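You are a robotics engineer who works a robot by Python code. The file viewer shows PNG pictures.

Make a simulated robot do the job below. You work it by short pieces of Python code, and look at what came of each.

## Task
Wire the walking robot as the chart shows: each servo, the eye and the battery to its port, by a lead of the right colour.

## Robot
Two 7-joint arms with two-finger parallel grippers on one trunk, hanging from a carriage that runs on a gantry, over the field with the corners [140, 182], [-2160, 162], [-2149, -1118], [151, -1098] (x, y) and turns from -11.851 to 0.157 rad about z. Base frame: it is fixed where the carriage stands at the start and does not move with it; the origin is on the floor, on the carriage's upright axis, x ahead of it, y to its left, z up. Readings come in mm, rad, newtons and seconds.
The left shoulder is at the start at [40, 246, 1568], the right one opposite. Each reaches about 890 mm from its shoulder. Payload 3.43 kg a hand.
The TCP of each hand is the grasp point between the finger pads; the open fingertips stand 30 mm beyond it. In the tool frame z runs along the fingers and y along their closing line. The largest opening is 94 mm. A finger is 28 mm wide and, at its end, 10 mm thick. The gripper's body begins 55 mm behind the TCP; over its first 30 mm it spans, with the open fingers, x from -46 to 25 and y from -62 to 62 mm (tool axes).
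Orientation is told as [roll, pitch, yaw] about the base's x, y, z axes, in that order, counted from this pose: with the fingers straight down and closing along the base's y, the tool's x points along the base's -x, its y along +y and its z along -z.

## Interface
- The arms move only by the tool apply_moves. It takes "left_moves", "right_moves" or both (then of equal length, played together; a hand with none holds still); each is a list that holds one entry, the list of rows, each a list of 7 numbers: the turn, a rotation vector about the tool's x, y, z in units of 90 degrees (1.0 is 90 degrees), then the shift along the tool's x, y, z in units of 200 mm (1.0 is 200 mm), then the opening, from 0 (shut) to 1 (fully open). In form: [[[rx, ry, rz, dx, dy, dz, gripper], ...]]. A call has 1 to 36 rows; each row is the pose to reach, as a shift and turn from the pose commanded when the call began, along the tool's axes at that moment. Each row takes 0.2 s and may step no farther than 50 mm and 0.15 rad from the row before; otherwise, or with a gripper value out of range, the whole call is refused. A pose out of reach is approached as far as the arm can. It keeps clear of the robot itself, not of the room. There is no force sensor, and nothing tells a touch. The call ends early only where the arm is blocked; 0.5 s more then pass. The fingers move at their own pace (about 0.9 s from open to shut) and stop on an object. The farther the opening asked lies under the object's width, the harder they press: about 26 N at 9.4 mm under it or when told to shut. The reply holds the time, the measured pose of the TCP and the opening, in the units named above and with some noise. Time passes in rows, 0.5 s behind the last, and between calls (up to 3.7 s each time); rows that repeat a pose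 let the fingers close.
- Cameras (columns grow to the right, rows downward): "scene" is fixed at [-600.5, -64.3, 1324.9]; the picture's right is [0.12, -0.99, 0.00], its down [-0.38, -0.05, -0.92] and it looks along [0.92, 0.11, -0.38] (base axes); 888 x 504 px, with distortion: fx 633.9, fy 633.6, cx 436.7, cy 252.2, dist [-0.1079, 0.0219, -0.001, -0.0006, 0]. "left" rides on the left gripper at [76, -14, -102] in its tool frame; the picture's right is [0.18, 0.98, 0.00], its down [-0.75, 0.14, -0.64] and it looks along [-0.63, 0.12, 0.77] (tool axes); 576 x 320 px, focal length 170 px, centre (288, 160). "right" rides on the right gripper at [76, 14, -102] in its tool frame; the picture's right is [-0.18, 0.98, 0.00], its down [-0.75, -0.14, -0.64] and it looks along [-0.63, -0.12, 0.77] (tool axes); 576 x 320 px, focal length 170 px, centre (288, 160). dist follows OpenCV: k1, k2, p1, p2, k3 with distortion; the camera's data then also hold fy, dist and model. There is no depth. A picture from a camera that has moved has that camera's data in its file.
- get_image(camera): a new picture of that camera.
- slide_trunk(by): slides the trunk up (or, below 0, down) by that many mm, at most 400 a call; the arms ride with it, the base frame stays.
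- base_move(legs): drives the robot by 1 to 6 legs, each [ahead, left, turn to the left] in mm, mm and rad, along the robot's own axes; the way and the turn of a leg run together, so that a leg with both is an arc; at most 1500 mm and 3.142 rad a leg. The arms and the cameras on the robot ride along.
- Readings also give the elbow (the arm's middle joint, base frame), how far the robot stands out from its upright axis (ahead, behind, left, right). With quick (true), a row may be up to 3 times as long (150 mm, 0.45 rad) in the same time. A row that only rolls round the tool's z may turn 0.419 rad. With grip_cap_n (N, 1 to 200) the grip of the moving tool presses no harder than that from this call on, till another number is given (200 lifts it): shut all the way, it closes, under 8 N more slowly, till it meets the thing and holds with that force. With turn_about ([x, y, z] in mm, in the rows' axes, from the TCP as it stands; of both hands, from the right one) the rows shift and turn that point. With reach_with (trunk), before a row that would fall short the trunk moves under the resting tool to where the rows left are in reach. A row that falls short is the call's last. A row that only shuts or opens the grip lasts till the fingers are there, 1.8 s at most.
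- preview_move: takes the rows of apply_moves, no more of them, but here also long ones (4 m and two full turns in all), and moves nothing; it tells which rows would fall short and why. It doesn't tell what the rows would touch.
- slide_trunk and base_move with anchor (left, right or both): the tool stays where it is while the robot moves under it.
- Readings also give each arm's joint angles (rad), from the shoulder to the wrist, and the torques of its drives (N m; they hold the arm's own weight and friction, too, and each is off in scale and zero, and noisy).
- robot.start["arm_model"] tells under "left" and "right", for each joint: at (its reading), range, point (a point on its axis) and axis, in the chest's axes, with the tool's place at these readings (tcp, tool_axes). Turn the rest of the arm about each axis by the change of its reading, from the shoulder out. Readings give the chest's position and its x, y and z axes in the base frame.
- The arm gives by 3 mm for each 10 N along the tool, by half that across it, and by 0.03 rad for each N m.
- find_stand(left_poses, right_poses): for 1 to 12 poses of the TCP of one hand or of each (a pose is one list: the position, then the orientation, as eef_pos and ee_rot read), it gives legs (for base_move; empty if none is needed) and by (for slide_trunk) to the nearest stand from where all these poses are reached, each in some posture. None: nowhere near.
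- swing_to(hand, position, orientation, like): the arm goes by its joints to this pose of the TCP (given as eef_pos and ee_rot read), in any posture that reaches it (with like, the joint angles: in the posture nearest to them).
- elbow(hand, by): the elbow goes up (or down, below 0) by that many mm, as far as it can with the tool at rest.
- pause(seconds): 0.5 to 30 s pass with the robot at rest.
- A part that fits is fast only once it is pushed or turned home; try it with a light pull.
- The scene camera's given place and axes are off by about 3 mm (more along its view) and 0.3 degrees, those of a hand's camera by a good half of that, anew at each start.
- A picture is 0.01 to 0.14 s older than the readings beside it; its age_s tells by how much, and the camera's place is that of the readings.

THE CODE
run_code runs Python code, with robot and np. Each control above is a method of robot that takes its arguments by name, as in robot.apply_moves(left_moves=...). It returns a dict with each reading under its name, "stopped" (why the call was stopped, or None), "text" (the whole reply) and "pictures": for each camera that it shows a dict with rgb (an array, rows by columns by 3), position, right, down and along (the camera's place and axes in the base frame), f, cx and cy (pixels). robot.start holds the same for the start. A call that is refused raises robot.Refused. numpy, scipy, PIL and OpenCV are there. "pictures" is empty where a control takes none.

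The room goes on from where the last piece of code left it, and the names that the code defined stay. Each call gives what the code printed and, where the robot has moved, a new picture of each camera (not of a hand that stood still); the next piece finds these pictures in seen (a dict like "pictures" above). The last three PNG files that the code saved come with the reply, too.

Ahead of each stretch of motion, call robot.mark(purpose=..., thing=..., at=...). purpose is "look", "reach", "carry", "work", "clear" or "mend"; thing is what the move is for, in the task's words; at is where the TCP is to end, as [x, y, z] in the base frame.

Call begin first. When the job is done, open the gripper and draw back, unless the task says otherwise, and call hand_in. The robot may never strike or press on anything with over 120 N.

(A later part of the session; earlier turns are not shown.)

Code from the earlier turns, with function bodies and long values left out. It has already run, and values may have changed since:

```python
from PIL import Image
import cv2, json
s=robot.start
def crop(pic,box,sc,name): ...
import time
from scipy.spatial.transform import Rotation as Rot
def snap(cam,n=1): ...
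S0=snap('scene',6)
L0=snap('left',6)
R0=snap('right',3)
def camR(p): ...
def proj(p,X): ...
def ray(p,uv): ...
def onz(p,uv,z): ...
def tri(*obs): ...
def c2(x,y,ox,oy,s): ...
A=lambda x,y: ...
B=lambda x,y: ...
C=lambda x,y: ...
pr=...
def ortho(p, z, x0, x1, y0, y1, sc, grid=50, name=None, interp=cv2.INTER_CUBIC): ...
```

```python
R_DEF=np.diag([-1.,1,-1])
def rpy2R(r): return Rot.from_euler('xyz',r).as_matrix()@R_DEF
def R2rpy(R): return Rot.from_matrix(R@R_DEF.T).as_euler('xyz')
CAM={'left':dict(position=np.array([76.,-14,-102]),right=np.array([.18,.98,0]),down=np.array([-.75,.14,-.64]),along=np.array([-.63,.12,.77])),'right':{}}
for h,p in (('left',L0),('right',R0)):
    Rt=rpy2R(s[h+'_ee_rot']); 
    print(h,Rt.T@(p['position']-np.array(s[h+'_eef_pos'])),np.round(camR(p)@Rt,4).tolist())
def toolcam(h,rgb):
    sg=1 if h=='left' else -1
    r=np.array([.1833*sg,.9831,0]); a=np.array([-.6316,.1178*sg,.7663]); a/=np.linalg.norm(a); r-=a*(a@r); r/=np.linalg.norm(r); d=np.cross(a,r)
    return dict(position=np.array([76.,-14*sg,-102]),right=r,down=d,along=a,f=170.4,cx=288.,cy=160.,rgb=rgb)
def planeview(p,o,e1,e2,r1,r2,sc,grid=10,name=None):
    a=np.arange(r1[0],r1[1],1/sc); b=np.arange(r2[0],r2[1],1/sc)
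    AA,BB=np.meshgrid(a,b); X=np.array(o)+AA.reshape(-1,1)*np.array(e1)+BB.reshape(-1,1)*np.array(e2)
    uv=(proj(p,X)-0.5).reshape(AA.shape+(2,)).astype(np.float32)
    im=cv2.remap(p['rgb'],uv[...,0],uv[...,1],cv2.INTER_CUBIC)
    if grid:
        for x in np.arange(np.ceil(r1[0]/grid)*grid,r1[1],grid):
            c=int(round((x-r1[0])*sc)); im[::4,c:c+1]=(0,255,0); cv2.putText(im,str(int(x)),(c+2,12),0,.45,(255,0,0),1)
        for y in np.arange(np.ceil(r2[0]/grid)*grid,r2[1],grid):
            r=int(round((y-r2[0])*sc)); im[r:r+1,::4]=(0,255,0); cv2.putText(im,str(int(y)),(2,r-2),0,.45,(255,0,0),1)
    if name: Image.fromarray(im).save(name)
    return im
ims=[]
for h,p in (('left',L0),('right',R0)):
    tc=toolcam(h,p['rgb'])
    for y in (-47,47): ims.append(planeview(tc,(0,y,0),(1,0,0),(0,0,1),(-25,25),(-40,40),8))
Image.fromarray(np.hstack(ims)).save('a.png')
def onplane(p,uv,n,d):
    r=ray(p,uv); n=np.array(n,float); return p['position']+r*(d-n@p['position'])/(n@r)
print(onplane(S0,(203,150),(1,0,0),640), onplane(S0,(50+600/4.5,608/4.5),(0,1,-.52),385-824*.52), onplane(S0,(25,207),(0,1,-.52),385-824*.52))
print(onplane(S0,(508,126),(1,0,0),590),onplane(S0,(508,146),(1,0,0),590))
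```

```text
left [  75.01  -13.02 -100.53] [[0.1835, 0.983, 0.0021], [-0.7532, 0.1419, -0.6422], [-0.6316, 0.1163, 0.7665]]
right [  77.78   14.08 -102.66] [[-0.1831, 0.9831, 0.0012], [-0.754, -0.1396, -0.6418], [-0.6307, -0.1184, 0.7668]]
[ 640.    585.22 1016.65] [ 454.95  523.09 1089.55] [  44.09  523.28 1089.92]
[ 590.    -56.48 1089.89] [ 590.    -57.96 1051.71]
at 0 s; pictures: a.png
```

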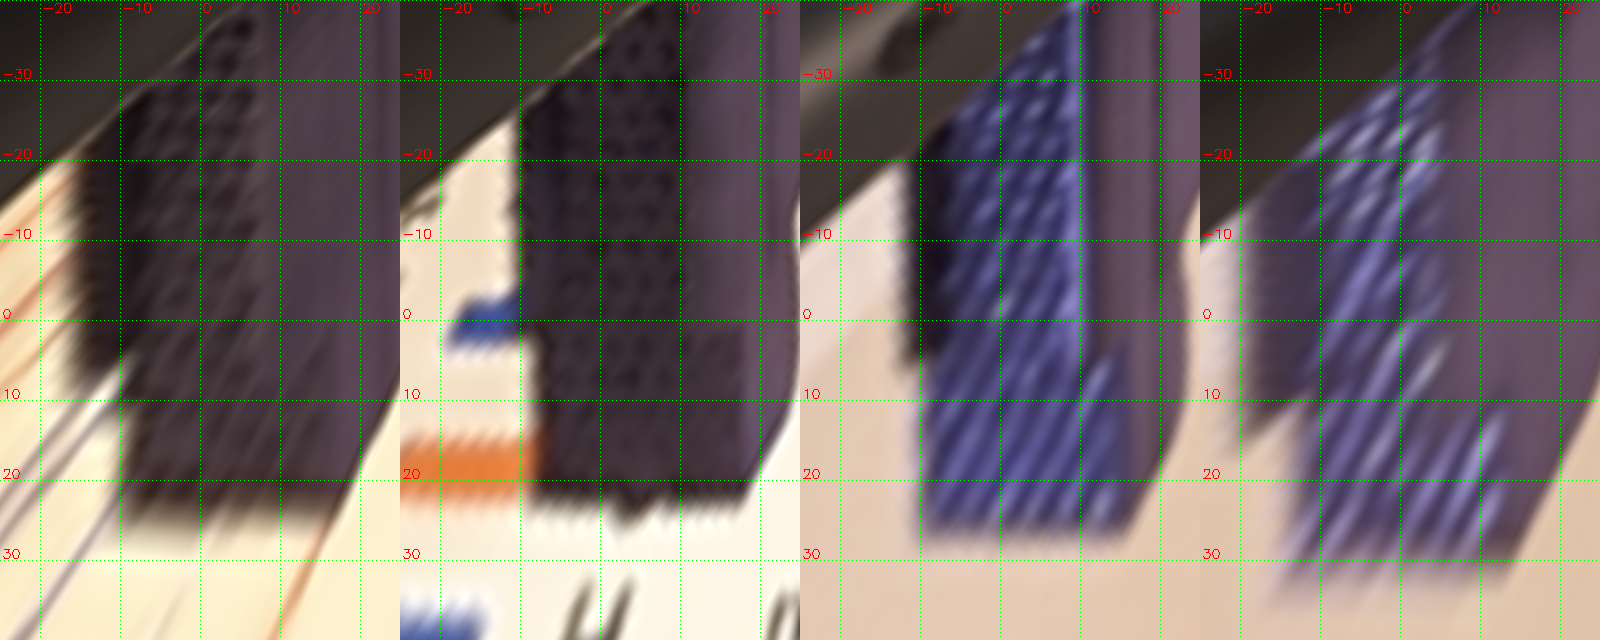

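```python
from scipy.optimize import least_squares
AM=s['arm_model']
def fk(h,q,full=False):
    m=AM[h]; R=np.eye(3); t=np.zeros(3); pts=[];axs=[]
    for i in range(7):
        p=np.array(m['point'][i]); a=np.array(m['axis'][i]); a=a/np.linalg.norm(a)
        pts.append(R@p+t); axs.append(R@a)
        Ri=Rot.from_rotvec(a*(q[i]-m['at'][i])).as_matrix()
        t=t+R@(p-Ri@p); R=R@Ri
    P=R@np.array(m['tcp'])+t; Rt=R@np.array(m['tool_axes']).T
    return (P,Rt,np.array(pts),np.array(axs)) if full else (P,Rt)
def ik(h,P,Rt,q0,chest,iters=60,w=0.0):
    rg=np.array(AM[h]['range']); q=np.array(q0,float); lo=rg[:,0]+.03; hi=rg[:,1]-.03
    for it in range(iters):
        p,R,pts,ax=fk(h,q,True)
        e=np.r_[(P-chest-p)/300,Rot.from_matrix(Rt@R.T).as_rotvec()]
        if np.linalg.norm(e)<1e-4: break
        J=np.vstack([np.cross(ax,p-pts).T/300,ax.T])
        free=np.ones(7,bool)
        for k in range(3):
            Jf=J*free; dq=Jf.T@np.linalg.solve(Jf@Jf.T+1e-3*np.eye(6),e)
            bad=((q<=lo+1e-9)&(dq<0))|((q>=hi-1e-9)&(dq>0))
            if not bad.any(): break
            free&=~bad
        dq*=min(1,0.3/np.abs(dq).max()); q=np.clip(q+dq,lo,hi)
    return q,np.linalg.norm(e),pts+chest
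def unit(v): v=np.array(v,float); return v/np.linalg.norm(v)
def toolR(u,v,a):
    # u: nose direction of plug, v: direction of the plug's flat face towards the hand; a: angle
    u=unit(u); v=unit(np.array(v)-u*(u@v)); z=np.sin(a)*u-np.cos(a)*v; x=np.cos(a)*u+np.sin(a)*v
    return np.stack([x,np.cross(z,x),z],1)
def slerp(Ra,Rb,t): return Rot.from_rotvec(Rot.from_matrix(Rb@Ra.T).as_rotvec()*t).as_matrix()@Ra
def follow(h,q,P0,Ra,P1,Rb,chest,n=12):
    worst=0
    for t in np.linspace(0,1,n+1)[1:]:
        q,e,pts=ik(h,P0+(P1-P0)*t,slerp(Ra,Rb,t),q,chest); worst=max(worst,e)
    return q,worst,pts
a=np.radians(60)
Rpick=toolR((0,1,0),(0,0,1),a); RinsL=toolR((0,0,-1),(0,1,0),a); RinsR=toolR((0,0,-1),(0,-1,0),a)
print(Rpick,RinsL)
qL=np.array(s['left_joint angles']); qR=np.array(s['right_joint angles'])
for ch in [(0,0,1568),(100,0,1500),(100,0,1450),(0,0,1450),(100,-100,1450),(130,80,1450),(130,0,1520)]:
    ch=np.array(ch,float); P0=np.array(s['left_eef_pos'])+ch-[0,0,1568]
    for tgt in [(336,245,852),(528,250,852)]:
        q,e,pts=follow('left',qL,P0,R_DEF,np.array(tgt,float),Rpick,ch)
        print(ch,tgt,round(e,3),q,'elbow',pts[3].round(),'wrist',pts[5].round())
```

```text
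[[ 0.    1.    0.  ]
 [ 0.5  -0.    0.87]
 [ 0.87  0.   -0.5 ]] [[ 0.    1.    0.  ]
 [ 0.87  0.   -0.5 ]
 [-0.5   0.   -0.87]]
[   0.    0. 1568.] (336, 245, 852) 0.017 [ 0.44 -0.2  -1.35  0.07  0.   -1.36 -0.45] elbow [ 180.  183. 1265.] wrist [333.  82. 952.]
[   0.    0. 1568.] (528, 250, 852) 0.331 [ 0.6  -0.02 -1.29  0.36  0.   -1.5  -0.67] elbow [ 245.  160. 1311.] wrist [ 459.  106. 1023.]
[ 100.    0. 1500.] (336, 245, 852) 0.0 [ 0.19  0.32 -1.23  1.2  -0.37 -1.95 -0.07] elbow [ 212.  325. 1177.] wrist [336.  80. 947.]
[ 100.    0. 1500.] (528, 250, 852) 0.0 [ 0.57 -0.01 -1.26  0.44 -0.27 -1.58 -0.37] elbow [ 331.  213. 1221.] wrist [528.  85. 947.]
[ 100.    0. 1450.] (336, 245, 852) 0.103 [ 0.25  0.49 -1.43  1.46  0.12 -1.98 -0.44] elbow [ 205.  376. 1142.] wrist [333. 104. 941.]
[ 100.    0. 1450.] (528, 250, 852) 0.0 [ 0.51  0.18 -1.14  0.88 -0.39 -1.84 -0.33] elbow [ 317.  280. 1161.] wrist [528.  85. 947.]
[   0.    0. 1450.] (336, 245, 852) 0.037 [ 0.37  0.34 -1.3   1.23 -0.   -1.98 -0.52] elbow [ 166.  331. 1146.] wrist [337.  82. 945.]
[   0.    0. 1450.] (528, 250, 852) 0.055 [ 0.7  -0.05 -1.23  0.36  0.   -1.58 -0.76] elbow [ 272.  152. 1220.] wrist [515.  89. 958.]
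[ 100. -100. 1450.] (336, 245, 852) 0.0 [ 0.08  0.62 -1.08  1.53 -0.43 -1.97 -0.12] elbow [ 179.  320. 1160.] wrist [336.  80. 947.]
[ 100. -100. 1450.] (528, 250, 852) 0.0 [ 0.48  0.4  -1.12  1.01 -0.38 -1.76 -0.39] elbow [ 301.  251. 1169.] wrist [528.  85. 947.]
[ 130.   80. 1450.] (336, 245, 852) 0.18 [ 0.25  0.32 -1.53  1.35  0.21 -1.98 -0.43] elbow [ 240.  404. 1126.] wrist [337. 114. 932.]
[ 130.   80. 1450.] (528, 250, 852) 0.049 [ 0.49  0.05 -1.25  0.85 -0.12 -1.92 -0.47] elbow [ 338.  314. 1155.] wrist [528.  85. 947.]
[ 130.    0. 1520.] (336, 245, 852) 0.0 [ 0.16  0.31 -1.29  1.14 -0.35 -1.91 -0.02] elbow [ 233.  320. 1194.] wrist [336.  80. 947.]
[ 130.    0. 1520.] (528, 250, 852) 0.0 [ 0.52 -0.01 -1.29  0.44 -0.26 -1.57 -0.33] elbow [ 347.  214. 1231.] wrist [528.  85. 947.]
at 0 s; pictures: none, as the robot has not moved
```

```python
rng=np.random.default_rng(0)
def margin(h,q):
    rg=np.array(AM[h]['range']); return np.minimum(q-rg[:,0],rg[:,1]-q)
def sols(h,P,R,ch,n=25):
    rg=np.array(AM[h]['range']); out=[]
    for i in range(n):
        q0=rg[:,0]+(rg[:,1]-rg[:,0])*rng.uniform(.1,.9,7); q0[0]=rng.uniform(-.8,1.2); q0[1]=rng.uniform(-.2,1.3); q0[2]=rng.uniform(-1.5,1.5)
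        q,e,pts=ik(h,np.array(P,float),R,q0,np.array(ch,float),40)
        if e<1e-3: out.append((margin(h,q).min(),q,pts))
    return sorted(out,key=lambda t:-t[0])
t0=time.time()
for ch in [(0,0,1450),(130,0,1450),(130,-100,1450),(130,0,1350),(0,0,1350)]:
  for tgt in [(450,300,852)]:
    o=sols('left',tgt,Rpick,ch,40)
    print(ch,tgt,len(o))
    for m,q,pts in o[:4]: print('   ',round(m,2),q,'el',pts[3].round(),'j5',pts[4].round())
print(time.time()-t0)
```

```text
code7:26: RuntimeWarning: divide by zero encountered in scalar divide
  dq*=min(1,0.3/np.abs(dq).max()); q=np.clip(q+dq,lo,hi)
(0, 0, 1450) (450, 300, 852) 26
    0.4 [ 0.69  0.1  -1.17  0.5  -1.06 -1.6   0.25] el [ 265.  250. 1195.] j5 [ 469.  175. 1011.]
    0.39 [ 0.69  0.09 -1.18  0.49 -1.07 -1.59  0.26] el [ 266.  248. 1196.] j5 [ 470.  175. 1012.]
    0.38 [ 0.52  0.02 -1.3   0.48  1.08 -1.58 -1.67] el [ 216.  225. 1159.] j5 [372. 132. 940.]
    0.33 [ 0.53  0.11 -1.37  0.62  0.94 -1.68 -1.51] el [ 217.  254. 1159.] j5 [372. 145. 947.]
(130, 0, 1450) (450, 300, 852) 8
    0.06 [ 0.32  0.48 -1.28  1.35 -0.01 -1.95 -0.51] el [ 278.  377. 1155.] j5 [415. 192. 987.]
    0.06 [ 0.32  0.48 -1.28  1.35 -0.02 -1.95 -0.5 ] el [ 277.  377. 1155.] j5 [415. 192. 987.]
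    0.06 [ 0.33  0.49 -1.3   1.35  0.03 -1.95 -0.54] el [ 279.  378. 1156.] j5 [413. 192. 986.]
    0.05 [ 0.27  0.46 -1.14  1.34 -0.3  -1.96 -0.31] el [ 268.  371. 1149.] j5 [428. 195. 992.]
(130, -100, 1450) (450, 300, 852) 24
    0.2 [ 0.28  0.68 -1.23  1.4   0.02 -1.81 -0.58] el [ 258.  335. 1181.] j5 [409. 183. 993.]
    0.2 [ 0.27  0.67 -1.18  1.4  -0.09 -1.81 -0.5 ] el [ 256.  334. 1180.] j5 [413. 185. 995.]
    0.19 [ 0.29  0.68 -1.26  1.4   0.1  -1.81 -0.64] el [ 261.  336. 1182.] j5 [405. 182. 990.]
    0.19 [ 0.3   0.68 -1.28  1.4   0.15 -1.81 -0.67] el [ 262.  336. 1183.] j5 [403. 181. 989.]
(130, 0, 1350) (450, 300, 852) 0
(0, 0, 1350) (450, 300, 852) 0
8.38949990272522
at 0 s; pictures: none, as the robot has not moved
```

```python
import warnings; warnings.filterwarnings('ignore')
def best(h,P,R,ch,n=14):
    o=[t for t in sols(h,P,R,ch,n) if t[2][3][1]<490 and t[2][3][2]>1080]
    return o[0] if o else (0,None,None)
t0=time.time()
print('pick')
for z in (1450,1500):
  for X,Y in [(0,-100),(60,-100),(130,-100),(60,0),(60,-50)]:
    ch=(X,Y,z)
    print(ch,[round(best('left',t,Rpick,ch)[0],2) for t in [(336,245,852),(380,255,852),(450,330,852),(543,335,852)]],
      'hang',[round(best('left',t,RinsL,ch)[0],2) for t in [(380,130,1080),(450,130,1190)]],round(best('right',(420,80,890),RinsR,ch)[0],2))
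print(time.time()-t0)
print('ins')
for z in (1450,1500):
  for X,Y in [(-300,130),(-200,130),(-100,130),(-200,50),(-100,50),(-200,-50),(0,0)]:
    ch=(X,Y,z)
    print(ch,'L',[round(best('left',t,RinsL,ch,8)[0],2) for t in [(-36,270,945),(72,110,945),(254,275,945),(118,140,945)]],
      'R',[round(best('right',t,RinsR,ch,8)[0],2) for t in [(-36,55,945),(255,55,945),(72,205,945),(118,205,945)]])
print(time.time()-t0)
```

```text
pick
(0, -100, 1450) [np.float64(0.13), np.float64(0.19), np.float64(0.5), 0] hang [np.float64(0.25), np.float64(0.29)] 0.31
(60, -100, 1450) [np.float64(0.08), np.float64(0.13), np.float64(0.35), np.float64(0.5)] hang [np.float64(0.3), np.float64(0.31)] 0.4
(130, -100, 1450) [np.float64(0.03), np.float64(0.08), np.float64(0.25), np.float64(0.36)] hang [np.float64(0.12), np.float64(0.12)] 0.46
(60, 0, 1450) [0, 0, np.float64(0.17), np.float64(0.45)] hang [np.float64(0.04), 0] 0.54
(60, -50, 1450) [0, np.float64(0.06), np.float64(0.23), np.float64(0.48)] hang [np.float64(0.22), np.float64(0.29)] 0.55
(0, -100, 1500) [np.float64(0.32), np.float64(0.34), np.float64(0.51), 0] hang [np.float64(0.49), np.float64(0.08)] 0.19
(60, -100, 1500) [np.float64(0.2), np.float64(0.26), np.float64(0.48), 0] hang [np.float64(0.4), np.float64(0.41)] 0.33
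(130, -100, 1500) [np.float64(0.16), np.float64(0.2), np.float64(0.43), np.float64(0.58)] hang [np.float64(0.24), np.float64(0.19)] 0.42
(60, 0, 1500) [np.float64(0.08), np.float64(0.16), np.float64(0.46), 0] hang [np.float64(0.12), np.float64(0.08)] 0.62
(60, -50, 1500) [np.float64(0.15), np.float64(0.23), np.float64(0.44), 0] hang [np.float64(0.29), np.float64(0.37)] 0.48
17.041619777679443
ins
(-300, 130, 1450) L [0, np.float64(0.21), np.float64(0.22), np.float64(0.31)] R [np.float64(0.48), np.float64(0.68), np.float64(0.35), np.float64(0.62)]
(-200, 130, 1450) L [0, np.float64(0.36), np.float64(0.03), np.float64(0.17)] R [np.float64(0.34), np.float64(0.32), np.float64(0.64), np.float64(0.76)]
(-100, 130, 1450) L [np.float64(0.17), np.float64(0.18), np.float64(0.03), np.float64(0.26)] R [np.float64(0.24), np.float64(0.38), np.float64(0.55), np.float64(0.61)]
(-200, 50, 1450) L [np.float64(0.08), np.float64(0.04), np.float64(0.05), np.float64(0.33)] R [np.float64(0.43), np.float64(0.58), np.float64(0.54), np.float64(0.52)]
(-100, 50, 1450) L [np.float64(0.07), np.float64(0.06), 0, np.float64(0.27)] R [np.float64(0.32), np.float64(0.61), np.float64(0.61), np.float64(0.53)]
(-200, -50, 1450) L [np.float64(0.32), np.float64(0.49), np.float64(0.31), np.float64(0.59)] R [np.float64(0.59), np.float64(0.42), np.float64(0.26), np.float64(0.24)]
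(0, 0, 1450) L [0, np.float64(0.23), np.float64(0.03), np.float64(0.28)] R [np.float64(0.43), np.float64(0.43), np.float64(0.48), np.float64(0.48)]
(-300, 130, 1500) L [np.float64(0.12), np.float64(0.43), np.float64(0.38), np.float64(0.58)] R [np.float64(0.65), np.float64(0.35), np.float64(0.52), np.float64(0.63)]
(-200, 130, 1500) L [np.float64(0.21), np.float64(0.44), 0, np.float64(0.25)] R [np.float64(0.49), np.float64(0.65), np.float64(0.6), np.float64(0.52)]
(-100, 130, 1500) L [np.float64(0.22), np.float64(0.59), np.float64(0.03), np.float64(0.42)] R [np.float64(0.4), np.float64(0.69), np.float64(0.68), np.float64(0.75)]
(-200, 50, 1500) L [np.float64(0.29), np.float64(0.65), np.float64(0.29), np.float64(0.48)] R [np.float64(0.58), np.float64(0.6), np.float64(0.56), np.float64(0.52)]
(-100, 50, 1500) L [np.float64(0.21), np.float64(0.51), np.float64(0.05), np.float64(0.5)] R [np.float64(0.48), np.float64(0.82), np.float64(0.61), np.float64(0.58)]
(-200, -50, 1500) L [np.float64(0.44), np.float64(0.63), np.float64(0.44), np.float64(0.56)] R [np.float64(0.72), np.float64(0.46), np.float64(0.26), np.float64(0.18)]
(0, 0, 1500) L [np.float64(0.05), np.float64(0.31), np.float64(0.03), np.float64(0.28)] R [np.float64(0.58), np.float64(0.68), np.float64(0.5), np.float64(0.48)]
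29.09245014190674
at 0 s; pictures: none, as the robot has not moved
```

```python
from scipy.interpolate import CubicSpline, PchipInterpolator
ST={'r':s}; LOG=[]
CMD={h:[np.array(AM[h]['tcp'])+[0,0,1568.3],R_DEF.copy(),1.0] for h in ('left','right')}
def meas(h,r=None):
    r=r or ST['r']; return np.array(r[h+'_eef_pos'],float),rpy2R(r[h+'_ee_rot'])
def rv(R): return Rot.from_matrix(R).as_rotvec()
def ex(v): return Rot.from_rotvec(np.array(v,float)).as_matrix()
def path(h,wps,N=400):
    # dense smooth path from CMD through waypoints (P,R,open mm)
    P=[CMD[h][0]];Rs=[CMD[h][1]];O=[CMD[h][2]*94]
    for w in wps:
        P.append(P[-1] if w[0] is None else np.array(w[0],float)); Rs.append(Rs[-1] if w[1] is None else w[1]); O.append(O[-1] if len(w)<3 or w[2] is None else w[2])
    d=[max(np.linalg.norm(P[i+1]-P[i])/50,np.linalg.norm(rv(Rs[i+1]@Rs[i].T))/.15,1e-3) for i in range(len(P)-1)]
    return P,Rs,O,np.array(d)
def plan(moves,speed=0.8,n=None,hold=0,sync=False):
    pp={h:path(h,w) for h,w in moves.items()}
    if sync:
        dm=np.max([p[3] for p in pp.values()],0); pp={h:p[:3]+(dm,) for h,p in pp.items()}
    n=n or max(2,int(np.ceil(max(p[3].sum() for p in pp.values())/speed*1.25))+1)
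    while True:
        t=np.arange(1,n+1)/n; r=min(.2,2.0/n) if n>3 else 1e-6
        sfun=np.where(t<r,t*t/(2*r),np.where(t>1-r,(1-r)-(1-t)**2/(2*r),t-r/2))/(1-r)
        out={};ok=True
        for h,(P,Rs,O,d) in pp.items():
            u=np.r_[0,np.cumsum(d)]/d.sum(); fp=PchipInterpolator(u,np.array(P)); rows=[]
            for x in np.clip(sfun,0,1):
                i=min(np.searchsorted(u,x,side='right')-1,len(d)-1)
                rows.append((fp(x),slerp(Rs[i],Rs[i+1],(x-u[i])/(u[i+1]-u[i])),float(np.interp(x,u,O))/94))
            pr=(P[0],Rs[0])
            for w in rows:
                if np.linalg.norm(w[0]-pr[0])>49 or np.linalg.norm(rv(w[1]@pr[1].T))>.147: ok=False
                pr=w
            out[h]=rows+[rows[-1]]*hold
        if ok: return out
        n+=1
def torows(h,rows):
    P0,Ra,_=CMD[h]
    return [[*(rv(Ra.T@R)/(np.pi/2)).tolist(),*(Ra.T@(P-P0)/200).tolist(),float(np.clip(o,0,1))] for P,R,o in rows]
def prev(pl): 
    r=robot.preview_move(**{h+'_moves':[torows(h,rows)] for h,rows in pl.items()}); return r['text']
def show(r,hs=('left','right')):
    for h in hs:
        P,R=meas(h,r); print(h,P,'err',P-CMD[h][0],'rot err',np.round(rv(R@CMD[h][1].T)*1000),'open',r[h+'_opening'],'q',r[h+'_joint angles'],'el',r[h+'_elbow'])
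    print('t',r['t'],'chest',r['chest position'],'stopped',r['stopped'])
def run(pl,quiet=False,**kw):
    n=len(next(iter(pl.values())))
    for i in range(0,n,36):
        part={h:rows[i:i+36] for h,rows in pl.items()}
        r=robot.apply_moves(**{h+'_moves':[torows(h,rows)] for h,rows in part.items()},**kw)
        ST['r']=r
        for h,rows in part.items(): CMD[h]=[np.array(rows[-1][0]),rows[-1][1],rows[-1][2]]
        LOG.append((r,{h:list(CMD[h]) for h in CMD}))
        if r['stopped'] or 'short' in r['text']:
            print('!!',r['text']); break
    if not quiet: show(r,list(pl))
    return r
def chestT(r):
    A=np.array(r['chest axes'],float); yaw=np.arctan2(A[0,1]-A[1,0],A[0,0]+A[1,1]); return np.array(r['chest position'],float),ex([0,0,yaw])
def ride(fn,**kw):
    c0,A0=chestT(ST['r']); r=fn(**kw); ST['r']=r; c1,A1=chestT(r)
    for h in CMD:
        CMD[h][0]=c1+A1@A0.T@(CMD[h][0]-c0); CMD[h][1]=A1@A0.T@CMD[h][1]
    LOG.append((r,{h:list(CMD[h]) for h in CMD})); show(r); print(r['chest axes']); return r
def goto_stand(x,y):
    c,A=chestT(ST['r']); d=A.T@np.array([x-c[0],y-c[1],0]); return ride(robot.base_move,legs=[[float(d[0]),float(d[1]),0.]])
# right hand: waiting pose as it will be after the step (0,-70,-68)
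pl=plan({'right':[((420,-60,1080),RinsR,40)]})
print(len(pl['right']),prev(pl))
```

```text
19 right hand would fall short: row 16, 17, 18, 19 (row 16: the arm would meet the robot's body; short by 20.0 mm and 0.087 rad; another posture of the arm reaches the last pose; with reach_with the robot looks for a place from which the rows are in reach)
at 0 s; pictures: scene
```

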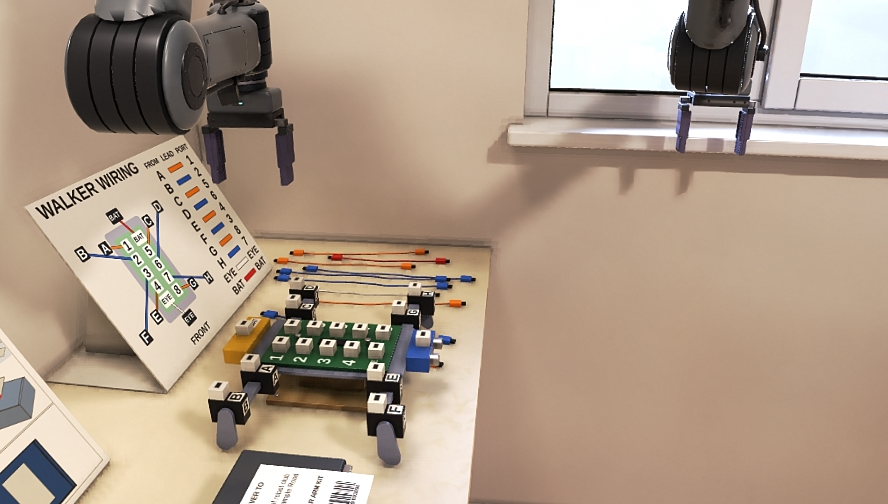

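```python
for P in [(420,-120,1080),(400,-100,980),(380,0,980),(380,150,960),(300,150,1000),(250,250,1010)]:
    print(P,prev(plan({'right':[(P,RinsR,40)]})))
for P in [(380,325,960),(380,325,920),(330,325,920)]:
    print(P,prev(plan({'left':[(P,Rpick,30)]})))
```

```text
(420, -120, 1080) every row is in reach
(400, -100, 980) every row is in reach
(380, 0, 980) every row is in reach
(380, 150, 960) every row is in reach
(300, 150, 1000) right hand would fall short: row 10, 11, 12, 13, 14, 15, 16, 17, 18, 19, 20, 21 (row 10: the arm would meet the robot's body; short by 32.0 mm and 0.087 rad; another posture of the arm reaches the last pose; with reach_with the robot looks for a place from which the rows are in reach)
(250, 250, 1010) right hand would fall short: row 11, 12, 13, 14, 15, 16, 17, 18, 19, 20, 21, 22, 23, 24 (row 11: the arm would meet the robot's body; short by 29.0 mm and 0.07 rad; another posture of the arm reaches the last pose; with reach_with the robot looks for a place from which the rows are in reach)
(380, 325, 960) left hand would fall short: row 3, 4, 5, 6, 7, 8, 9, 10, 11, 12, 13, 14, 15, 16, 17, 18, 19, 20 (row 3: the arm would meet the robot's body; short by 11.0 mm and 0.105 rad; another posture of the arm reaches the last pose; with reach_with the robot looks for a place from which the rows are in reach)
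(380, 325, 920) left hand would fall short: row 3, 4, 5, 6, 7, 8, 9, 10, 11, 12, 13, 14, 15, 16, 17, 18, 19, 20 (row 3: the arm would meet the robot's body; short by 9.0 mm and 0.07 rad; another posture of the arm reaches the last pose; with reach_with the robot looks for a place from which the rows are in reach)
(330, 325, 920) left hand would fall short: row 4, 5, 6, 7, 8, 9, 10, 11, 12, 13, 14, 15, 16, 17, 18, 19, 20 (row 4: the arm would meet the robot's body; short by 10.0 mm and 0.087 rad; another posture of the arm reaches the last pose; with reach_with the robot looks for a place from which the rows are in reach)
at 0 s; pictures: scene
```

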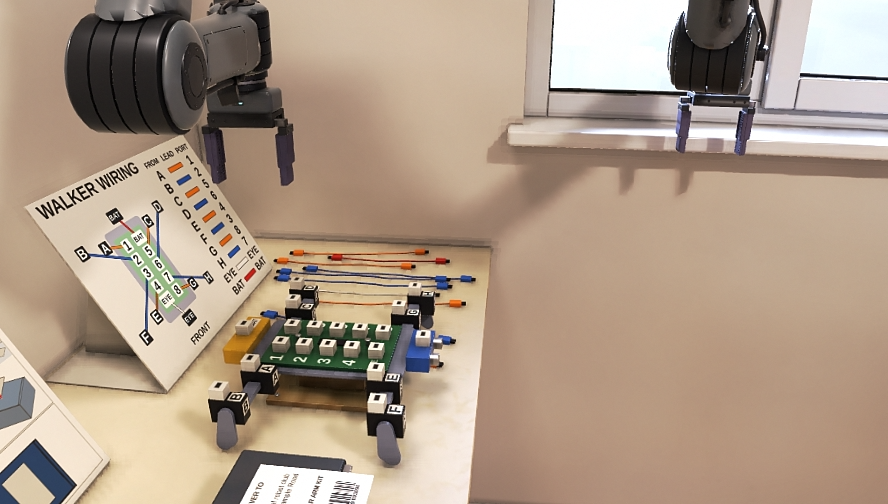

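```python
def jac(h,q):
    p,R,pts,ax=fk(h,q,True); return np.vstack([np.cross(ax,p-pts).T/300,ax.T])
def family(h,P,R,ch,q,step=.12):
    ch=np.array(ch,float);P=np.array(P,float); out=[]
    for sg in (1,-1):
        qq=q.copy(); pn=None; part=[]
        for i in range(60):
            n=np.linalg.svd(jac(h,qq))[2][-1]
            if pn is None: n=n*sg*np.sign(n[np.argmax(np.abs(n))])
            elif n@pn<0: n=-n
            pn=n; qn=qq+n*step
            if margin(h,qn).min()<.04: break
            qq,e,pts=ik(h,P,R,qn,ch,10)
            if e>1e-3: break
            part.append((qq,pts))
        out=out+part if sg==1 else part[::-1]+out
    return out
for ch in [(0,-70,1500),(0,-150,1500),(0,-220,1480)]:
    P=(380,255,852); m,q,pts=best('left',P,Rpick,ch,20); print(ch)
    for qq,pts in family('left',P,Rpick,ch,q,.3): print('  ',qq,'el',pts[3].round(),'j5',pts[4].round())
```

```text
(0, -70, 1500)
   [ 0.67 -0.13 -1.89  0.08 -1.22 -0.9   0.64] el [ 239.  102. 1234.] j5 [ 417.   73. 1014.]
   [ 0.68 -0.05 -1.74  0.22 -1.23 -1.07  0.65] el [ 248.  129. 1235.] j5 [ 421.   85. 1013.]
   [ 0.66  0.03 -1.56  0.34 -1.21 -1.25  0.59] el [ 249.  156. 1232.] j5 [ 421.  100. 1013.]
   [ 0.62  0.1  -1.4   0.46 -1.15 -1.41  0.5 ] el [ 243.  181. 1227.] j5 [ 417.  114. 1012.]
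   [ 0.57  0.17 -1.27  0.58 -1.05 -1.54  0.37] el [ 230.  204. 1219.] j5 [ 408.  125. 1011.]
   [ 0.52  0.22 -1.2   0.7  -0.89 -1.62  0.2 ] el [ 216.  223. 1213.] j5 [ 396.  132. 1011.]
   [ 0.47  0.27 -1.18  0.79 -0.7  -1.67  0.02] el [ 203.  238. 1208.] j5 [ 381.  136. 1011.]
   [ 0.45  0.3  -1.19  0.86 -0.48 -1.69 -0.17] el [ 194.  248. 1205.] j5 [ 367.  137. 1009.]
   [ 0.43  0.32 -1.23  0.91 -0.26 -1.7  -0.36] el [ 187.  255. 1203.] j5 [ 353.  135. 1005.]
   [ 0.42  0.33 -1.27  0.92 -0.03 -1.7  -0.55] el [ 183.  257. 1202.] j5 [340. 132. 999.]
   [ 0.41  0.32 -1.32  0.91  0.19 -1.7  -0.74] el [ 180.  254. 1200.] j5 [328. 128. 992.]
   [ 0.41  0.3  -1.36  0.88  0.42 -1.69 -0.92] el [ 179.  247. 1198.] j5 [318. 122. 983.]
   [ 0.41  0.26 -1.39  0.82  0.63 -1.68 -1.11] el [ 178.  234. 1194.] j5 [310. 115. 973.]
   [ 0.4   0.21 -1.38  0.73  0.83 -1.64 -1.3 ] el [ 176.  217. 1191.] j5 [305. 106. 962.]
   [ 0.38  0.14 -1.34  0.62  1.   -1.57 -1.47] el [ 174.  193. 1188.] j5 [302.  94. 954.]
   [ 0.37 -0.03 -1.09  0.37  1.2  -1.3  -1.72] el [ 175.  140. 1190.] j5 [306.  67. 948.]
   [ 0.39 -0.11 -0.91  0.26  1.23 -1.12 -1.79] el [ 183.  116. 1197.] j5 [311.  54. 951.]
   [ 0.43 -0.18 -0.74  0.13  1.23 -0.95 -1.81] el [ 198.   97. 1210.] j5 [318.  43. 957.]
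(0, -150, 1500)
   [ 0.42 -0.36  0.94  0.73  0.95  0.42 -2.88] el [ 191.    1. 1210.] j5 [ 388.   44. 1010.]
   [ 0.4  -0.3   0.76  0.64  1.07  0.32 -2.74] el [ 190.   16. 1205.] j5 [ 390.   37. 1003.]
   [ 0.39 -0.25  0.58  0.55  1.16  0.19 -2.6 ] el [ 192.   29. 1203.] j5 [387.  30. 996.]
   [ 0.39 -0.2   0.39  0.46  1.23  0.04 -2.47] el [ 195.   41. 1202.] j5 [382.  24. 988.]
   [ 0.4  -0.16  0.2   0.39  1.27 -0.13 -2.35] el [ 197.   48. 1202.] j5 [373.  20. 980.]
   [ 0.39 -0.13 -0.01  0.34  1.29 -0.31 -2.24] el [ 197.   54. 1201.] j5 [361.  19. 971.]
   [ 0.37 -0.09 -0.21  0.34  1.29 -0.5  -2.15] el [ 191.   59. 1197.] j5 [349.  21. 964.]
   [ 0.35 -0.05 -0.42  0.36  1.28 -0.69 -2.07] el [ 182.   68. 1192.] j5 [336.  26. 956.]
   [ 0.33  0.01 -0.62  0.41  1.26 -0.88 -1.99] el [ 173.   81. 1187.] j5 [325.  35. 951.]
   [ 0.32  0.07 -0.81  0.47  1.23 -1.06 -1.9 ] el [ 166.   99. 1184.] j5 [315.  47. 947.]
   [ 0.31  0.15 -0.99  0.54  1.17 -1.23 -1.78] el [ 161.  121. 1183.] j5 [308.  60. 947.]
   [ 0.32  0.23 -1.13  0.64  1.07 -1.38 -1.64] el [ 160.  145. 1185.] j5 [303.  75. 950.]
   [ 0.36  0.37 -1.28  0.82  0.75 -1.54 -1.29] el [ 162.  190. 1197.] j5 [305. 100. 967.]
   [ 0.37  0.41 -1.29  0.89  0.55 -1.58 -1.09] el [ 164.  205. 1202.] j5 [311. 109. 978.]
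   [ 0.38  0.45 -1.28  0.94  0.33 -1.6  -0.9 ] el [ 166.  215. 1207.] j5 [319. 117. 988.]
   [ 0.39  0.46 -1.25  0.96  0.11 -1.6  -0.7 ] el [ 169.  221. 1211.] j5 [329. 123. 997.]
   [ 0.41  0.47 -1.23  0.96 -0.12 -1.6  -0.51] el [ 174.  223. 1214.] j5 [ 342.  127. 1005.]
   [ 0.43  0.46 -1.21  0.94 -0.35 -1.6  -0.32] el [ 181.  220. 1216.] j5 [ 356.  129. 1010.]
   [ 0.46  0.44 -1.21  0.89 -0.56 -1.58 -0.12] el [ 191.  214. 1218.] j5 [ 370.  130. 1014.]
   [ 0.5   0.41 -1.24  0.82 -0.77 -1.54  0.07] el [ 204.  203. 1221.] j5 [ 385.  127. 1016.]
   [ 0.55  0.36 -1.3   0.73 -0.94 -1.48  0.25] el [ 219.  188. 1226.] j5 [ 400.  122. 1016.]
   [ 0.61  0.31 -1.41  0.63 -1.08 -1.37  0.42] el [ 234.  171. 1231.] j5 [ 411.  112. 1015.]
   [ 0.66  0.25 -1.57  0.54 -1.17 -1.23  0.55] el [ 247.  150. 1235.] j5 [ 419.   99. 1014.]
   [ 0.7   0.19 -1.75  0.47 -1.23 -1.06  0.67] el [ 255.  130. 1238.] j5 [ 422.   85. 1013.]
   [ 0.73  0.13 -1.94  0.41 -1.26 -0.88  0.76] el [ 258.  111. 1239.] j5 [ 422.   69. 1010.]
   [ 0.74  0.07 -2.15  0.36 -1.28 -0.69  0.84] el [ 257.   94. 1238.] j5 [ 417.   55. 1006.]
   [ 0.75  0.02 -2.35  0.34 -1.29 -0.5   0.92] el [ 254.   81. 1236.] j5 [ 410.   42. 1001.]
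(0, -220, 1480)
   [ 0.36 -0.29  0.82  0.87  0.93  0.22 -2.93] el [ 175.  -47. 1177.] j5 [ 384.   33. 1000.]
   [ 0.32 -0.22  0.63  0.82  1.04  0.1  -2.8 ] el [ 168.  -31. 1170.] j5 [383.  27. 992.]
   [ 0.29 -0.16  0.44  0.76  1.13 -0.04 -2.67] el [ 162.  -15. 1165.] j5 [379.  21. 984.]
   [ 0.26 -0.09  0.24  0.71  1.2  -0.2  -2.56] el [ 158.    2. 1162.] j5 [372.  18. 974.]
   [ 0.25 -0.03  0.04  0.68  1.24 -0.37 -2.44] el [ 154.   18. 1160.] j5 [362.  17. 965.]
   [ 0.24  0.04 -0.16  0.65  1.27 -0.54 -2.34] el [ 151.   34. 1158.] j5 [351.  19. 956.]
   [ 0.24  0.1  -0.36  0.65  1.28 -0.73 -2.23] el [ 148.   50. 1158.] j5 [339.  24. 949.]
   [ 0.24  0.17 -0.56  0.66  1.26 -0.91 -2.12] el [ 146.   68. 1159.] j5 [327.  33. 943.]
   [ 0.25  0.25 -0.75  0.69  1.23 -1.08 -2.  ] el [ 144.   89. 1162.] j5 [317.  44. 941.]
   [ 0.26  0.33 -0.92  0.74  1.16 -1.24 -1.86] el [ 143.  111. 1167.] j5 [309.  58. 942.]
   [ 0.28  0.4  -1.05  0.81  1.05 -1.36 -1.69] el [ 144.  134. 1175.] j5 [304.  72. 947.]
   [ 0.3   0.47 -1.14  0.89  0.89 -1.45 -1.5 ] el [ 145.  155. 1183.] j5 [303.  85. 956.]
   [ 0.32  0.53 -1.19  0.96  0.7  -1.5  -1.31] el [ 147.  172. 1192.] j5 [305.  96. 967.]
   [ 0.33  0.57 -1.2   1.01  0.5  -1.53 -1.11] el [ 149.  185. 1199.] j5 [310. 105. 979.]
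   [ 0.35  0.6  -1.2   1.05  0.28 -1.55 -0.91] el [ 151.  194. 1205.] j5 [318. 113. 989.]
   [ 0.36  0.62 -1.18  1.06  0.05 -1.55 -0.72] el [ 155.  198. 1210.] j5 [329. 119. 999.]
   [ 0.38  0.62 -1.17  1.06 -0.17 -1.55 -0.52] el [ 161.  199. 1213.] j5 [ 341.  123. 1007.]
   [ 0.41  0.61 -1.17  1.03 -0.39 -1.54 -0.32] el [ 169.  197. 1216.] j5 [ 355.  125. 1012.]
   [ 0.45  0.59 -1.19  0.99 -0.61 -1.52 -0.13] el [ 181.  192. 1218.] j5 [ 370.  126. 1016.]
   [ 0.57  0.53 -1.33  0.85 -0.97 -1.41  0.26] el [ 212.  172. 1225.] j5 [ 400.  117. 1018.]
   [ 0.64  0.49 -1.46  0.78 -1.1  -1.31  0.43] el [ 229.  158. 1230.] j5 [ 411.  107. 1017.]
   [ 0.7   0.44 -1.63  0.72 -1.19 -1.18  0.58] el [ 245.  142. 1235.] j5 [ 419.   95. 1014.]
   [ 0.76  0.39 -1.82  0.67 -1.24 -1.02  0.7 ] el [ 258.  126. 1239.] j5 [ 423.   80. 1011.]
   [ 0.81  0.33 -2.02  0.65 -1.27 -0.85  0.82] el [ 269.  111. 1243.] j5 [ 423.   66. 1008.]
   [ 0.85  0.28 -2.22  0.65 -1.28 -0.67  0.92] el [ 277.   96. 1246.] j5 [ 419.   52. 1003.]
   [ 0.88  0.22 -2.43  0.66 -1.26 -0.49  1.03] el [ 284.   81. 1249.] j5 [412.  40. 998.]
at 0 s; pictures: none, as the robot has not moved
```

```python
ch=(0,-100,1500)
for P in [(380,-80,930),(385,70,890)]:
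    m,q,pts=best('right',P,RinsR,ch,20); print(P)
    for qq,pts in family('right',P,RinsR,ch,q,.25): print('  ',qq,'el',pts[3].round(),'j5',pts[4].round())
ch=(-200,0,1500)
for P in [(109,25,945),(72,205,945)]:
    m,q,pts=best('right',P,RinsR,ch,20); print(P)
    for qq,pts in family('right',P,RinsR,ch,q,.3): print('  ',qq,'el',pts[3].round(),'j5',pts[4].round())
for P in [(72,110,945),(25,255,945)]:
    m,q,pts=best('left',P,RinsL,ch,20); print(P)
    for qq,pts in family('left',P,RinsL,ch,q,.3): print('  ',qq,'el',pts[3].round(),'j5',pts[4].round())
```

```text
(380, -80, 930)
   [ 1.32  0.16 -2.47  1.49 -0.11 -0.06  1.3 ] el [ 361. -379. 1393.] j5 [ 384. -215. 1161.]
   [ 1.25  0.24 -2.32  1.49 -0.23 -0.07  1.18] el [ 351. -403. 1373.] j5 [ 385. -216. 1161.]
   [ 1.16  0.3  -2.16  1.48 -0.34 -0.1   1.07] el [ 337. -422. 1352.] j5 [ 387. -217. 1160.]
   [ 1.06  0.35 -2.    1.47 -0.45 -0.14  0.96] el [ 320. -436. 1330.] j5 [ 389. -219. 1159.]
   [ 0.96  0.39 -1.84  1.46 -0.55 -0.18  0.85] el [ 302. -446. 1308.] j5 [ 390. -221. 1157.]
   [ 0.86  0.41 -1.67  1.45 -0.64 -0.23  0.75] el [ 282. -452. 1286.] j5 [ 392. -225. 1154.]
   [ 0.75  0.41 -1.5   1.43 -0.73 -0.29  0.64] el [ 261. -453. 1265.] j5 [ 393. -228. 1150.]
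   [ 0.64  0.4  -1.33  1.42 -0.81 -0.36  0.54] el [ 239. -450. 1245.] j5 [ 394. -232. 1146.]
   [ 0.44  0.33 -1.    1.39 -0.94 -0.52  0.33] el [ 194. -431. 1209.] j5 [ 393. -241. 1135.]
   [ 0.34  0.27 -0.83  1.38 -1.   -0.61  0.23] el [ 172. -415. 1194.] j5 [ 390. -245. 1128.]
   [ 0.26  0.2  -0.67  1.37 -1.05 -0.71  0.12] el [ 150. -396. 1182.] j5 [ 386. -249. 1120.]
   [ 0.19  0.12 -0.52  1.36 -1.08 -0.82 -0.  ] el [ 130. -373. 1173.] j5 [ 380. -251. 1112.]
   [ 0.12  0.04 -0.37  1.35 -1.1  -0.93 -0.13] el [ 111. -347. 1167.] j5 [ 372. -252. 1104.]
   [ 0.07 -0.06 -0.24  1.36 -1.09 -1.04 -0.28] el [  94. -319. 1165.] j5 [ 362. -251. 1097.]
   [ 0.02 -0.15 -0.12  1.37 -1.05 -1.14 -0.43] el [  79. -292. 1166.] j5 [ 350. -247. 1091.]
   [-0.01 -0.23 -0.03  1.39 -0.97 -1.22 -0.61] el [  67. -267. 1170.] j5 [ 338. -241. 1088.]
   [-0.05 -0.31  0.04  1.41 -0.86 -1.28 -0.79] el [  57. -245. 1176.] j5 [ 327. -232. 1087.]
(385, 70, 890)
   [ 1.12 -0.25 -2.46  0.96 -0.19  0.08  1.45] el [ 319. -242. 1336.] j5 [ 379.  -63. 1122.]
   [ 1.06 -0.2  -2.31  0.95 -0.29  0.05  1.3 ] el [ 315. -255. 1322.] j5 [ 381.  -63. 1123.]
   [ 1.   -0.16 -2.15  0.94 -0.39  0.01  1.15] el [ 309. -267. 1307.] j5 [ 384.  -64. 1122.]
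   [ 0.94 -0.12 -2.    0.92 -0.47 -0.04  1.  ] el [ 300. -276. 1292.] j5 [ 388.  -66. 1121.]
   [ 0.87 -0.1  -1.84  0.9  -0.55 -0.1   0.85] el [ 289. -282. 1277.] j5 [ 391.  -69. 1119.]
   [ 0.79 -0.08 -1.68  0.88 -0.61 -0.18  0.7 ] el [ 276. -286. 1263.] j5 [ 394.  -73. 1116.]
   [ 0.65 -0.08 -1.36  0.85 -0.69 -0.35  0.41] el [ 247. -288. 1236.] j5 [ 395.  -83. 1106.]
   [ 0.57 -0.09 -1.2   0.85 -0.71 -0.44  0.26] el [ 231. -285. 1225.] j5 [ 394.  -88. 1100.]
   [ 0.5  -0.11 -1.04  0.85 -0.72 -0.54  0.11] el [ 214. -281. 1215.] j5 [ 389.  -93. 1093.]
   [ 0.43 -0.14 -0.89  0.85 -0.7  -0.63 -0.05] el [ 196. -274. 1206.] j5 [ 383.  -97. 1086.]
   [ 0.36 -0.18 -0.75  0.86 -0.67 -0.72 -0.21] el [ 177. -266. 1199.] j5 [ 374.  -98. 1080.]
   [ 0.29 -0.22 -0.62  0.88 -0.61 -0.81 -0.38] el [ 159. -255. 1195.] j5 [ 364.  -98. 1075.]
   [ 0.24 -0.27 -0.51  0.9  -0.54 -0.88 -0.55] el [ 142. -242. 1193.] j5 [ 353.  -94. 1072.]
   [ 0.18 -0.32 -0.4   0.92 -0.44 -0.94 -0.73] el [ 126. -228. 1193.] j5 [ 343.  -89. 1071.]
(109, 25, 945)
   [ 1.34  0.16 -2.51  1.71 -0.08 -0.26  1.33] el [ 163. -280. 1400.] j5 [ 128. -112. 1173.]
   [ 1.24  0.27 -2.33  1.71 -0.22 -0.27  1.2 ] el [ 148. -315. 1372.] j5 [ 129. -114. 1171.]
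   [ 1.12  0.36 -2.15  1.7  -0.34 -0.3   1.07] el [ 126. -342. 1343.] j5 [ 129. -117. 1169.]
   [ 0.99  0.43 -1.96  1.7  -0.46 -0.34  0.95] el [ 101. -361. 1314.] j5 [ 130. -120. 1166.]
   [ 0.85  0.47 -1.76  1.69 -0.57 -0.39  0.83] el [  72. -373. 1286.] j5 [ 131. -123. 1162.]
   [ 0.55  0.48 -1.36  1.66 -0.77 -0.51  0.61] el [  10. -376. 1235.] j5 [ 131. -131. 1153.]
   [ 0.4   0.45 -1.16  1.65 -0.86 -0.58  0.49] el [ -23. -367. 1213.] j5 [ 129. -135. 1147.]
   [ 0.27  0.39 -0.96  1.64 -0.94 -0.66  0.37] el [ -57. -351. 1193.] j5 [ 127. -140. 1140.]
   [ 0.14  0.31 -0.77  1.63 -1.01 -0.76  0.25] el [ -91. -327. 1177.] j5 [ 122. -144. 1132.]
   [ 0.03  0.2  -0.59  1.62 -1.07 -0.87  0.11] el [-122. -297. 1166.] j5 [ 115. -147. 1124.]
   [-0.06  0.08 -0.42  1.61 -1.11 -0.98 -0.04] el [-151. -261. 1160.] j5 [ 106. -148. 1115.]
   [-0.13 -0.04 -0.27  1.61 -1.12 -1.09 -0.22] el [-175. -223. 1161.] j5 [  94. -147. 1107.]
   [-0.19 -0.17 -0.14  1.61 -1.07 -1.19 -0.41] el [-194. -185. 1167.] j5 [  80. -142. 1101.]
   [-0.24 -0.27 -0.06  1.63 -0.97 -1.27 -0.63] el [-208. -153. 1176.] j5 [  65. -134. 1099.]
(72, 205, 945)
   [-0.22 -0.36 -0.59  1.39 -0.09 -1.13 -0.98] el [-203. -112. 1190.] j5 [  13.   59. 1119.]
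   [-0.16 -0.29 -0.65  1.39 -0.25 -1.12 -0.75] el [-186. -132. 1180.] j5 [  24.   48. 1114.]
   [-0.08 -0.22 -0.71  1.37 -0.39 -1.09 -0.52] el [-164. -152. 1173.] j5 [  38.   40. 1111.]
   [ 0.   -0.16 -0.79  1.36 -0.52 -1.04 -0.29] el [-137. -170. 1169.] j5 [  53.   34. 1112.]
   [ 0.1  -0.1  -0.9   1.35 -0.61 -0.97 -0.07] el [-106. -187. 1169.] j5 [  68.   32. 1115.]
   [ 0.22 -0.05 -1.03  1.33 -0.68 -0.89  0.15] el [ -72. -201. 1174.] j5 [  81.   33. 1122.]
   [ 0.34 -0.02 -1.18  1.33 -0.71 -0.8   0.35] el [ -36. -212. 1185.] j5 [  91.   37. 1130.]
   [ 0.47  0.01 -1.34  1.33 -0.71 -0.71  0.54] el [  -1. -217. 1201.] j5 [  98.   42. 1139.]
   [ 0.73 -0.01 -1.69  1.34 -0.64 -0.53  0.89] el [  64. -212. 1246.] j5 [ 103.   55. 1156.]
   [ 0.86 -0.04 -1.87  1.35 -0.58 -0.44  1.06] el [  91. -201. 1274.] j5 [ 101.   61. 1163.]
   [ 0.99 -0.1  -2.04  1.36 -0.5  -0.37  1.24] el [ 112. -184. 1305.] j5 [  99.   65. 1168.]
   [ 1.11 -0.18 -2.2   1.37 -0.4  -0.31  1.41] el [ 126. -161. 1336.] j5 [  95.   69. 1172.]
   [ 1.21 -0.27 -2.36  1.38 -0.3  -0.26  1.58] el [ 132. -134. 1367.] j5 [  92.   72. 1175.]
(72, 110, 945)
   [ 1.18  0.71 -2.33  1.91 -0.18 -0.26  0.84] el [  84.  449. 1376.] j5 [  87.  254. 1168.]
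   [ 1.04  0.79 -2.13  1.9  -0.3  -0.27  0.75] el [  55.  467. 1356.] j5 [  86.  256. 1167.]
   [ 0.89  0.84 -1.92  1.9  -0.41 -0.29  0.68] el [  27.  478. 1335.] j5 [  86.  258. 1165.]
   [ 0.73  0.87 -1.7   1.89 -0.51 -0.32  0.6 ] el [  -1.  484. 1316.] j5 [  86.  260. 1164.]
   [ 0.57  0.87 -1.49  1.88 -0.61 -0.35  0.53] el [ -28.  485. 1297.] j5 [  86.  262. 1161.]
   [ 0.4   0.85 -1.27  1.88 -0.7  -0.39  0.46] el [ -55.  481. 1278.] j5 [  85.  264. 1159.]
   [ 0.1   0.74 -0.85  1.86 -0.91 -0.49  0.31] el [-112.  458. 1238.] j5 [  83.  270. 1152.]
   [-0.02  0.65 -0.65  1.84 -1.02 -0.56  0.23] el [-142.  435. 1218.] j5 [  81.  273. 1147.]
   [-0.12  0.53 -0.46  1.82 -1.14 -0.64  0.14] el [-169.  404. 1199.] j5 [  79.  276. 1141.]
   [-0.2   0.38 -0.28  1.81 -1.26 -0.74  0.05] el [-192.  365. 1183.] j5 [  75.  279. 1133.]
   [-0.24  0.23 -0.11  1.78 -1.38 -0.85 -0.04] el [-208.  320. 1171.] j5 [  70.  282. 1125.]
(25, 255, 945)
   [-0.44  0.51  0.1   1.83 -1.39 -0.52 -0.13] el [-256.  415. 1221.] j5 [  20.  417. 1149.]
   [-0.4   0.83 -0.22  1.88 -1.07 -0.33  0.  ] el [-223.  491. 1273.] j5 [  25.  409. 1161.]
   [-0.33  0.96 -0.4   1.9  -0.93 -0.26  0.08] el [-199.  517. 1298.] j5 [  27.  405. 1165.]
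   [-0.22  1.07 -0.6   1.91 -0.8  -0.21  0.14] el [-173.  535. 1320.] j5 [  27.  402. 1168.]
   [-0.07  1.14 -0.82  1.92 -0.7  -0.17  0.19] el [-150.  545. 1338.] j5 [  28.  400. 1170.]
   [ 0.09  1.19 -1.04  1.93 -0.62 -0.15  0.24] el [-130.  551. 1352.] j5 [  28.  398. 1171.]
   [ 0.27  1.22 -1.26  1.93 -0.54 -0.13  0.28] el [-112.  554. 1364.] j5 [  28.  397. 1172.]
   [ 0.45  1.23 -1.49  1.94 -0.47 -0.11  0.32] el [ -96.  556. 1374.] j5 [  28.  396. 1173.]
   [ 0.63  1.23 -1.71  1.94 -0.41 -0.1   0.35] el [ -79.  555. 1383.] j5 [  28.  395. 1173.]
   [ 0.82  1.22 -1.93  1.95 -0.34 -0.09  0.39] el [ -62.  554. 1392.] j5 [  28.  394. 1174.]
   [ 0.99  1.18 -2.16  1.95 -0.26 -0.08  0.43] el [ -42.  550. 1402.] j5 [  28.  394. 1174.]
   [ 1.15  1.13 -2.38  1.95 -0.16 -0.07  0.49] el [ -19.  543. 1412.] j5 [  28.  393. 1175.]
at 0 s; pictures: none, as the robot has not moved
```

```python
def swing(h,P,R,like):
    r=robot.swing_to(hand=h,position=[float(x) for x in P],orientation=[float(x) for x in R2rpy(R)],like=[float(x) for x in like])
    ST['r']=r; CMD[h][0]=np.array(P,float); CMD[h][1]=R.copy(); LOG.append((r,{k:list(CMD[k]) for k in CMD})); show(r,[h]); return r
robot.mark(purpose='reach',thing='white lead',at=[380,255,900])
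r=goto_stand(0,-80)
r=swing('right',(380,-90,1000),RinsR,[0.7,0.35,-1.4,1.35,-0.77,-0.33,0.58])
r=ride(robot.slide_trunk,by=-68)
print(r['text'])
```

```text
left [ 241.1  230.3 1095.5] err [-0.23 -0.48 -0.5 ] rot err [2. 0. 1.] open 94.1 q [-0.553, -0.016, 0.12, 2.267, 0.339, -1.724, -0.447] el [-112.2, 167.2, 1262.5]
right [ 528.  -493.3 1094.5] err [-0.66  0.15 -0.1 ] rot err [ 1. -1.  1.] open 94.1 q [0.363, 0.119, 0.333, 1.328, -0.089, -1.71, -0.265] el [183.4, -373.4, 1264.4]
t 1.3 chest [0.4, -78.5, 1568.6] stopped None
[[1.0, -0.0001, 0.0], [0.0001, 1.0, -0.0003], [0.0, 0.0003, 1.0]]
right [ 624.  -223.1 1131.5] err [ 244.  -133.1  131.5] rot err [-243. -366. -666.] open 90.7 q [0.62, 0.421, -0.757, 1.403, -0.73, -0.939, 0.461] el [241.8, -447.0, 1325.3]
t 3.8 chest [1.3, -79.4, 1569.7] stopped stopped (right hand): the arm was blocked; the commanded pose is now the measured one
left [ 242.5  229.2 1076.3] err [ 0.96 -1.44  0.7 ] rot err [ 2.  1. -4.] open 94.1 q [-0.553, -0.012, 0.119, 2.265, 0.344, -1.723, -0.447] el [-110.2, 166.5, 1243.8]
right [ 618.2 -217.5 1129.6] err [ 238.31 -127.22  150.  ] rot err [-216. -321. -661.] open 82.0 q [0.62, 0.4, -0.674, 1.422, -0.867, -0.949, 0.527] el [243.4, -438.5, 1306.1]
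t 4.8 chest [1.2, -79.3, 1549.3] stopped the arm was blocked; the commanded pose is now the measured one
[[1.0, -0.003, 0.0001], [0.003, 1.0, -0.0003], [-0.0001, 0.0003, 1.0]]
t: 4.8
left_eef_pos: [242.5, 229.2, 1076.3]
left_ee_rot: [0.002, 0.001, -0.005]
left_opening: 94.1
left_joint angles: [-0.553, -0.012, 0.119, 2.265, 0.344, -1.723, -0.447]
left_joint torques: [0.81, 0.8, 0.87, 8.95, 0.03, 0.03, 0.0]
left_elbow: [-110.2, 166.5, 1243.8]
right_eef_pos: [618.2, -217.5, 1129.6]
right_ee_rot: [-0.399, -0.393, 1.079]
right_opening: 82.0
right_joint angles: [0.62, 0.4, -0.674, 1.422, -0.867, -0.949, 0.527]
right_joint torques: [15.52, 2.89, 5.14, 4.38, 0.59, -0.37, 0.0]
right_elbow: [243.4, -438.5, 1306.1]
trunk travel left (down, up): [-705.0, 76.0]
robot x, y, heading: [0.9, -78.2, -0.007]
stands out: [677.0, 178.0, 370.0, 443.0]
chest position: [1.2, -79.3, 1549.3]
chest axes: [[1.0, -0.003, 0.0001], [0.003, 1.0, -0.0003], [-0.0001, 0.0003, 1.0]]
stopped: the arm was blocked; the commanded pose is now the measured one
at 5 s; pictures: scene, right, left
```

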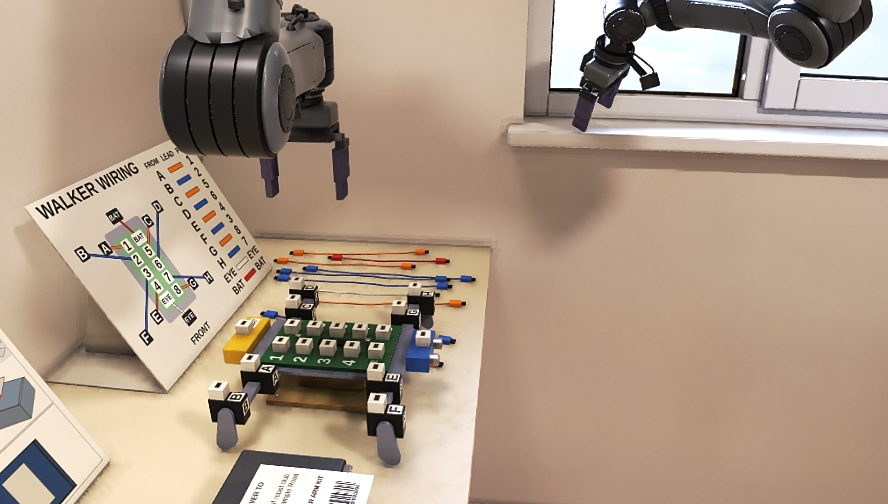

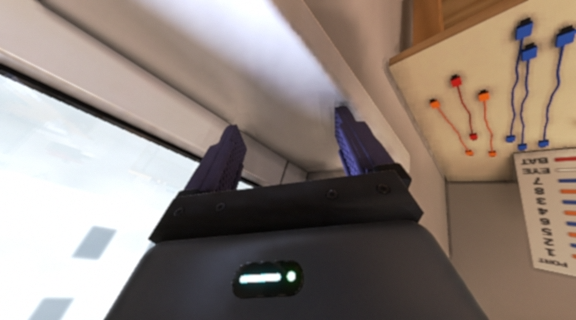

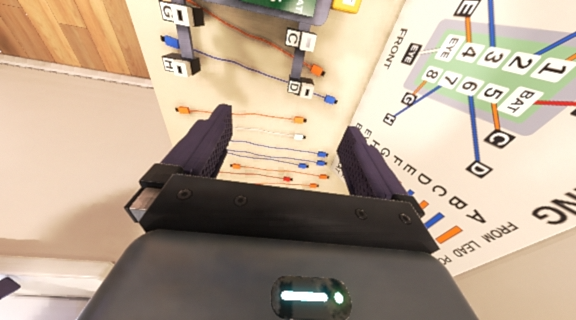

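```python
SR1=seen['right']; SL1=seen['left']
class Blocked(Exception): pass
_run=run
def resync(h,r=None):
    P,R=meas(h,r); CMD[h][0]=P; CMD[h][1]=R
def run(pl,quiet=False,**kw):
    r=_run(pl,quiet,**kw)
    if r['stopped'] or 'short' in r['text']:
        for h in pl: resync(h)
        raise Blocked(r['stopped'])
    return r
_ride=ride
def ride(fn,**kw):
    r=_ride(fn,**kw)
    if r['stopped']:
        for h in CMD: resync(h)
        raise Blocked(r['stopped'])
    return r
def prev(pl,ret=False):
    r=robot.preview_move(**{h+'_moves':[torows(h,rows[:36])] for h,rows in pl.items()}); return r['text']
def go(moves,quiet=False,kw={},**k):
    pl=plan(moves,**k); t=prev(pl)
    if 'every row' not in t or 'short' in t: raise Blocked('preview: '+t)
    return run(pl,quiet,**kw)
resync('right'); resync('left')
P,R=meas('right')
for sx in (-14,14):
  for sy in (-57,57): print(P+R@[sx,sy,30])
robot.mark(purpose='mend',thing='right hand off the window sill',at=[480,-190,1140])
pl=plan({'right':[(P+[-12,0,22],None,94),(P+[-60,5,30],None),((470,-185,1135),slerp(R,RinsR,.6),70)]},speed=.6)
print(len(pl['right']),prev(pl))
```

```text
[ 681.87 -234.55 1129.88]
[ 597.29 -169.99 1088.97]
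[ 669.66 -257.35 1119.16]
[ 585.07 -192.79 1078.25]
11 every row is in reach
at 5 s; pictures: scene
```

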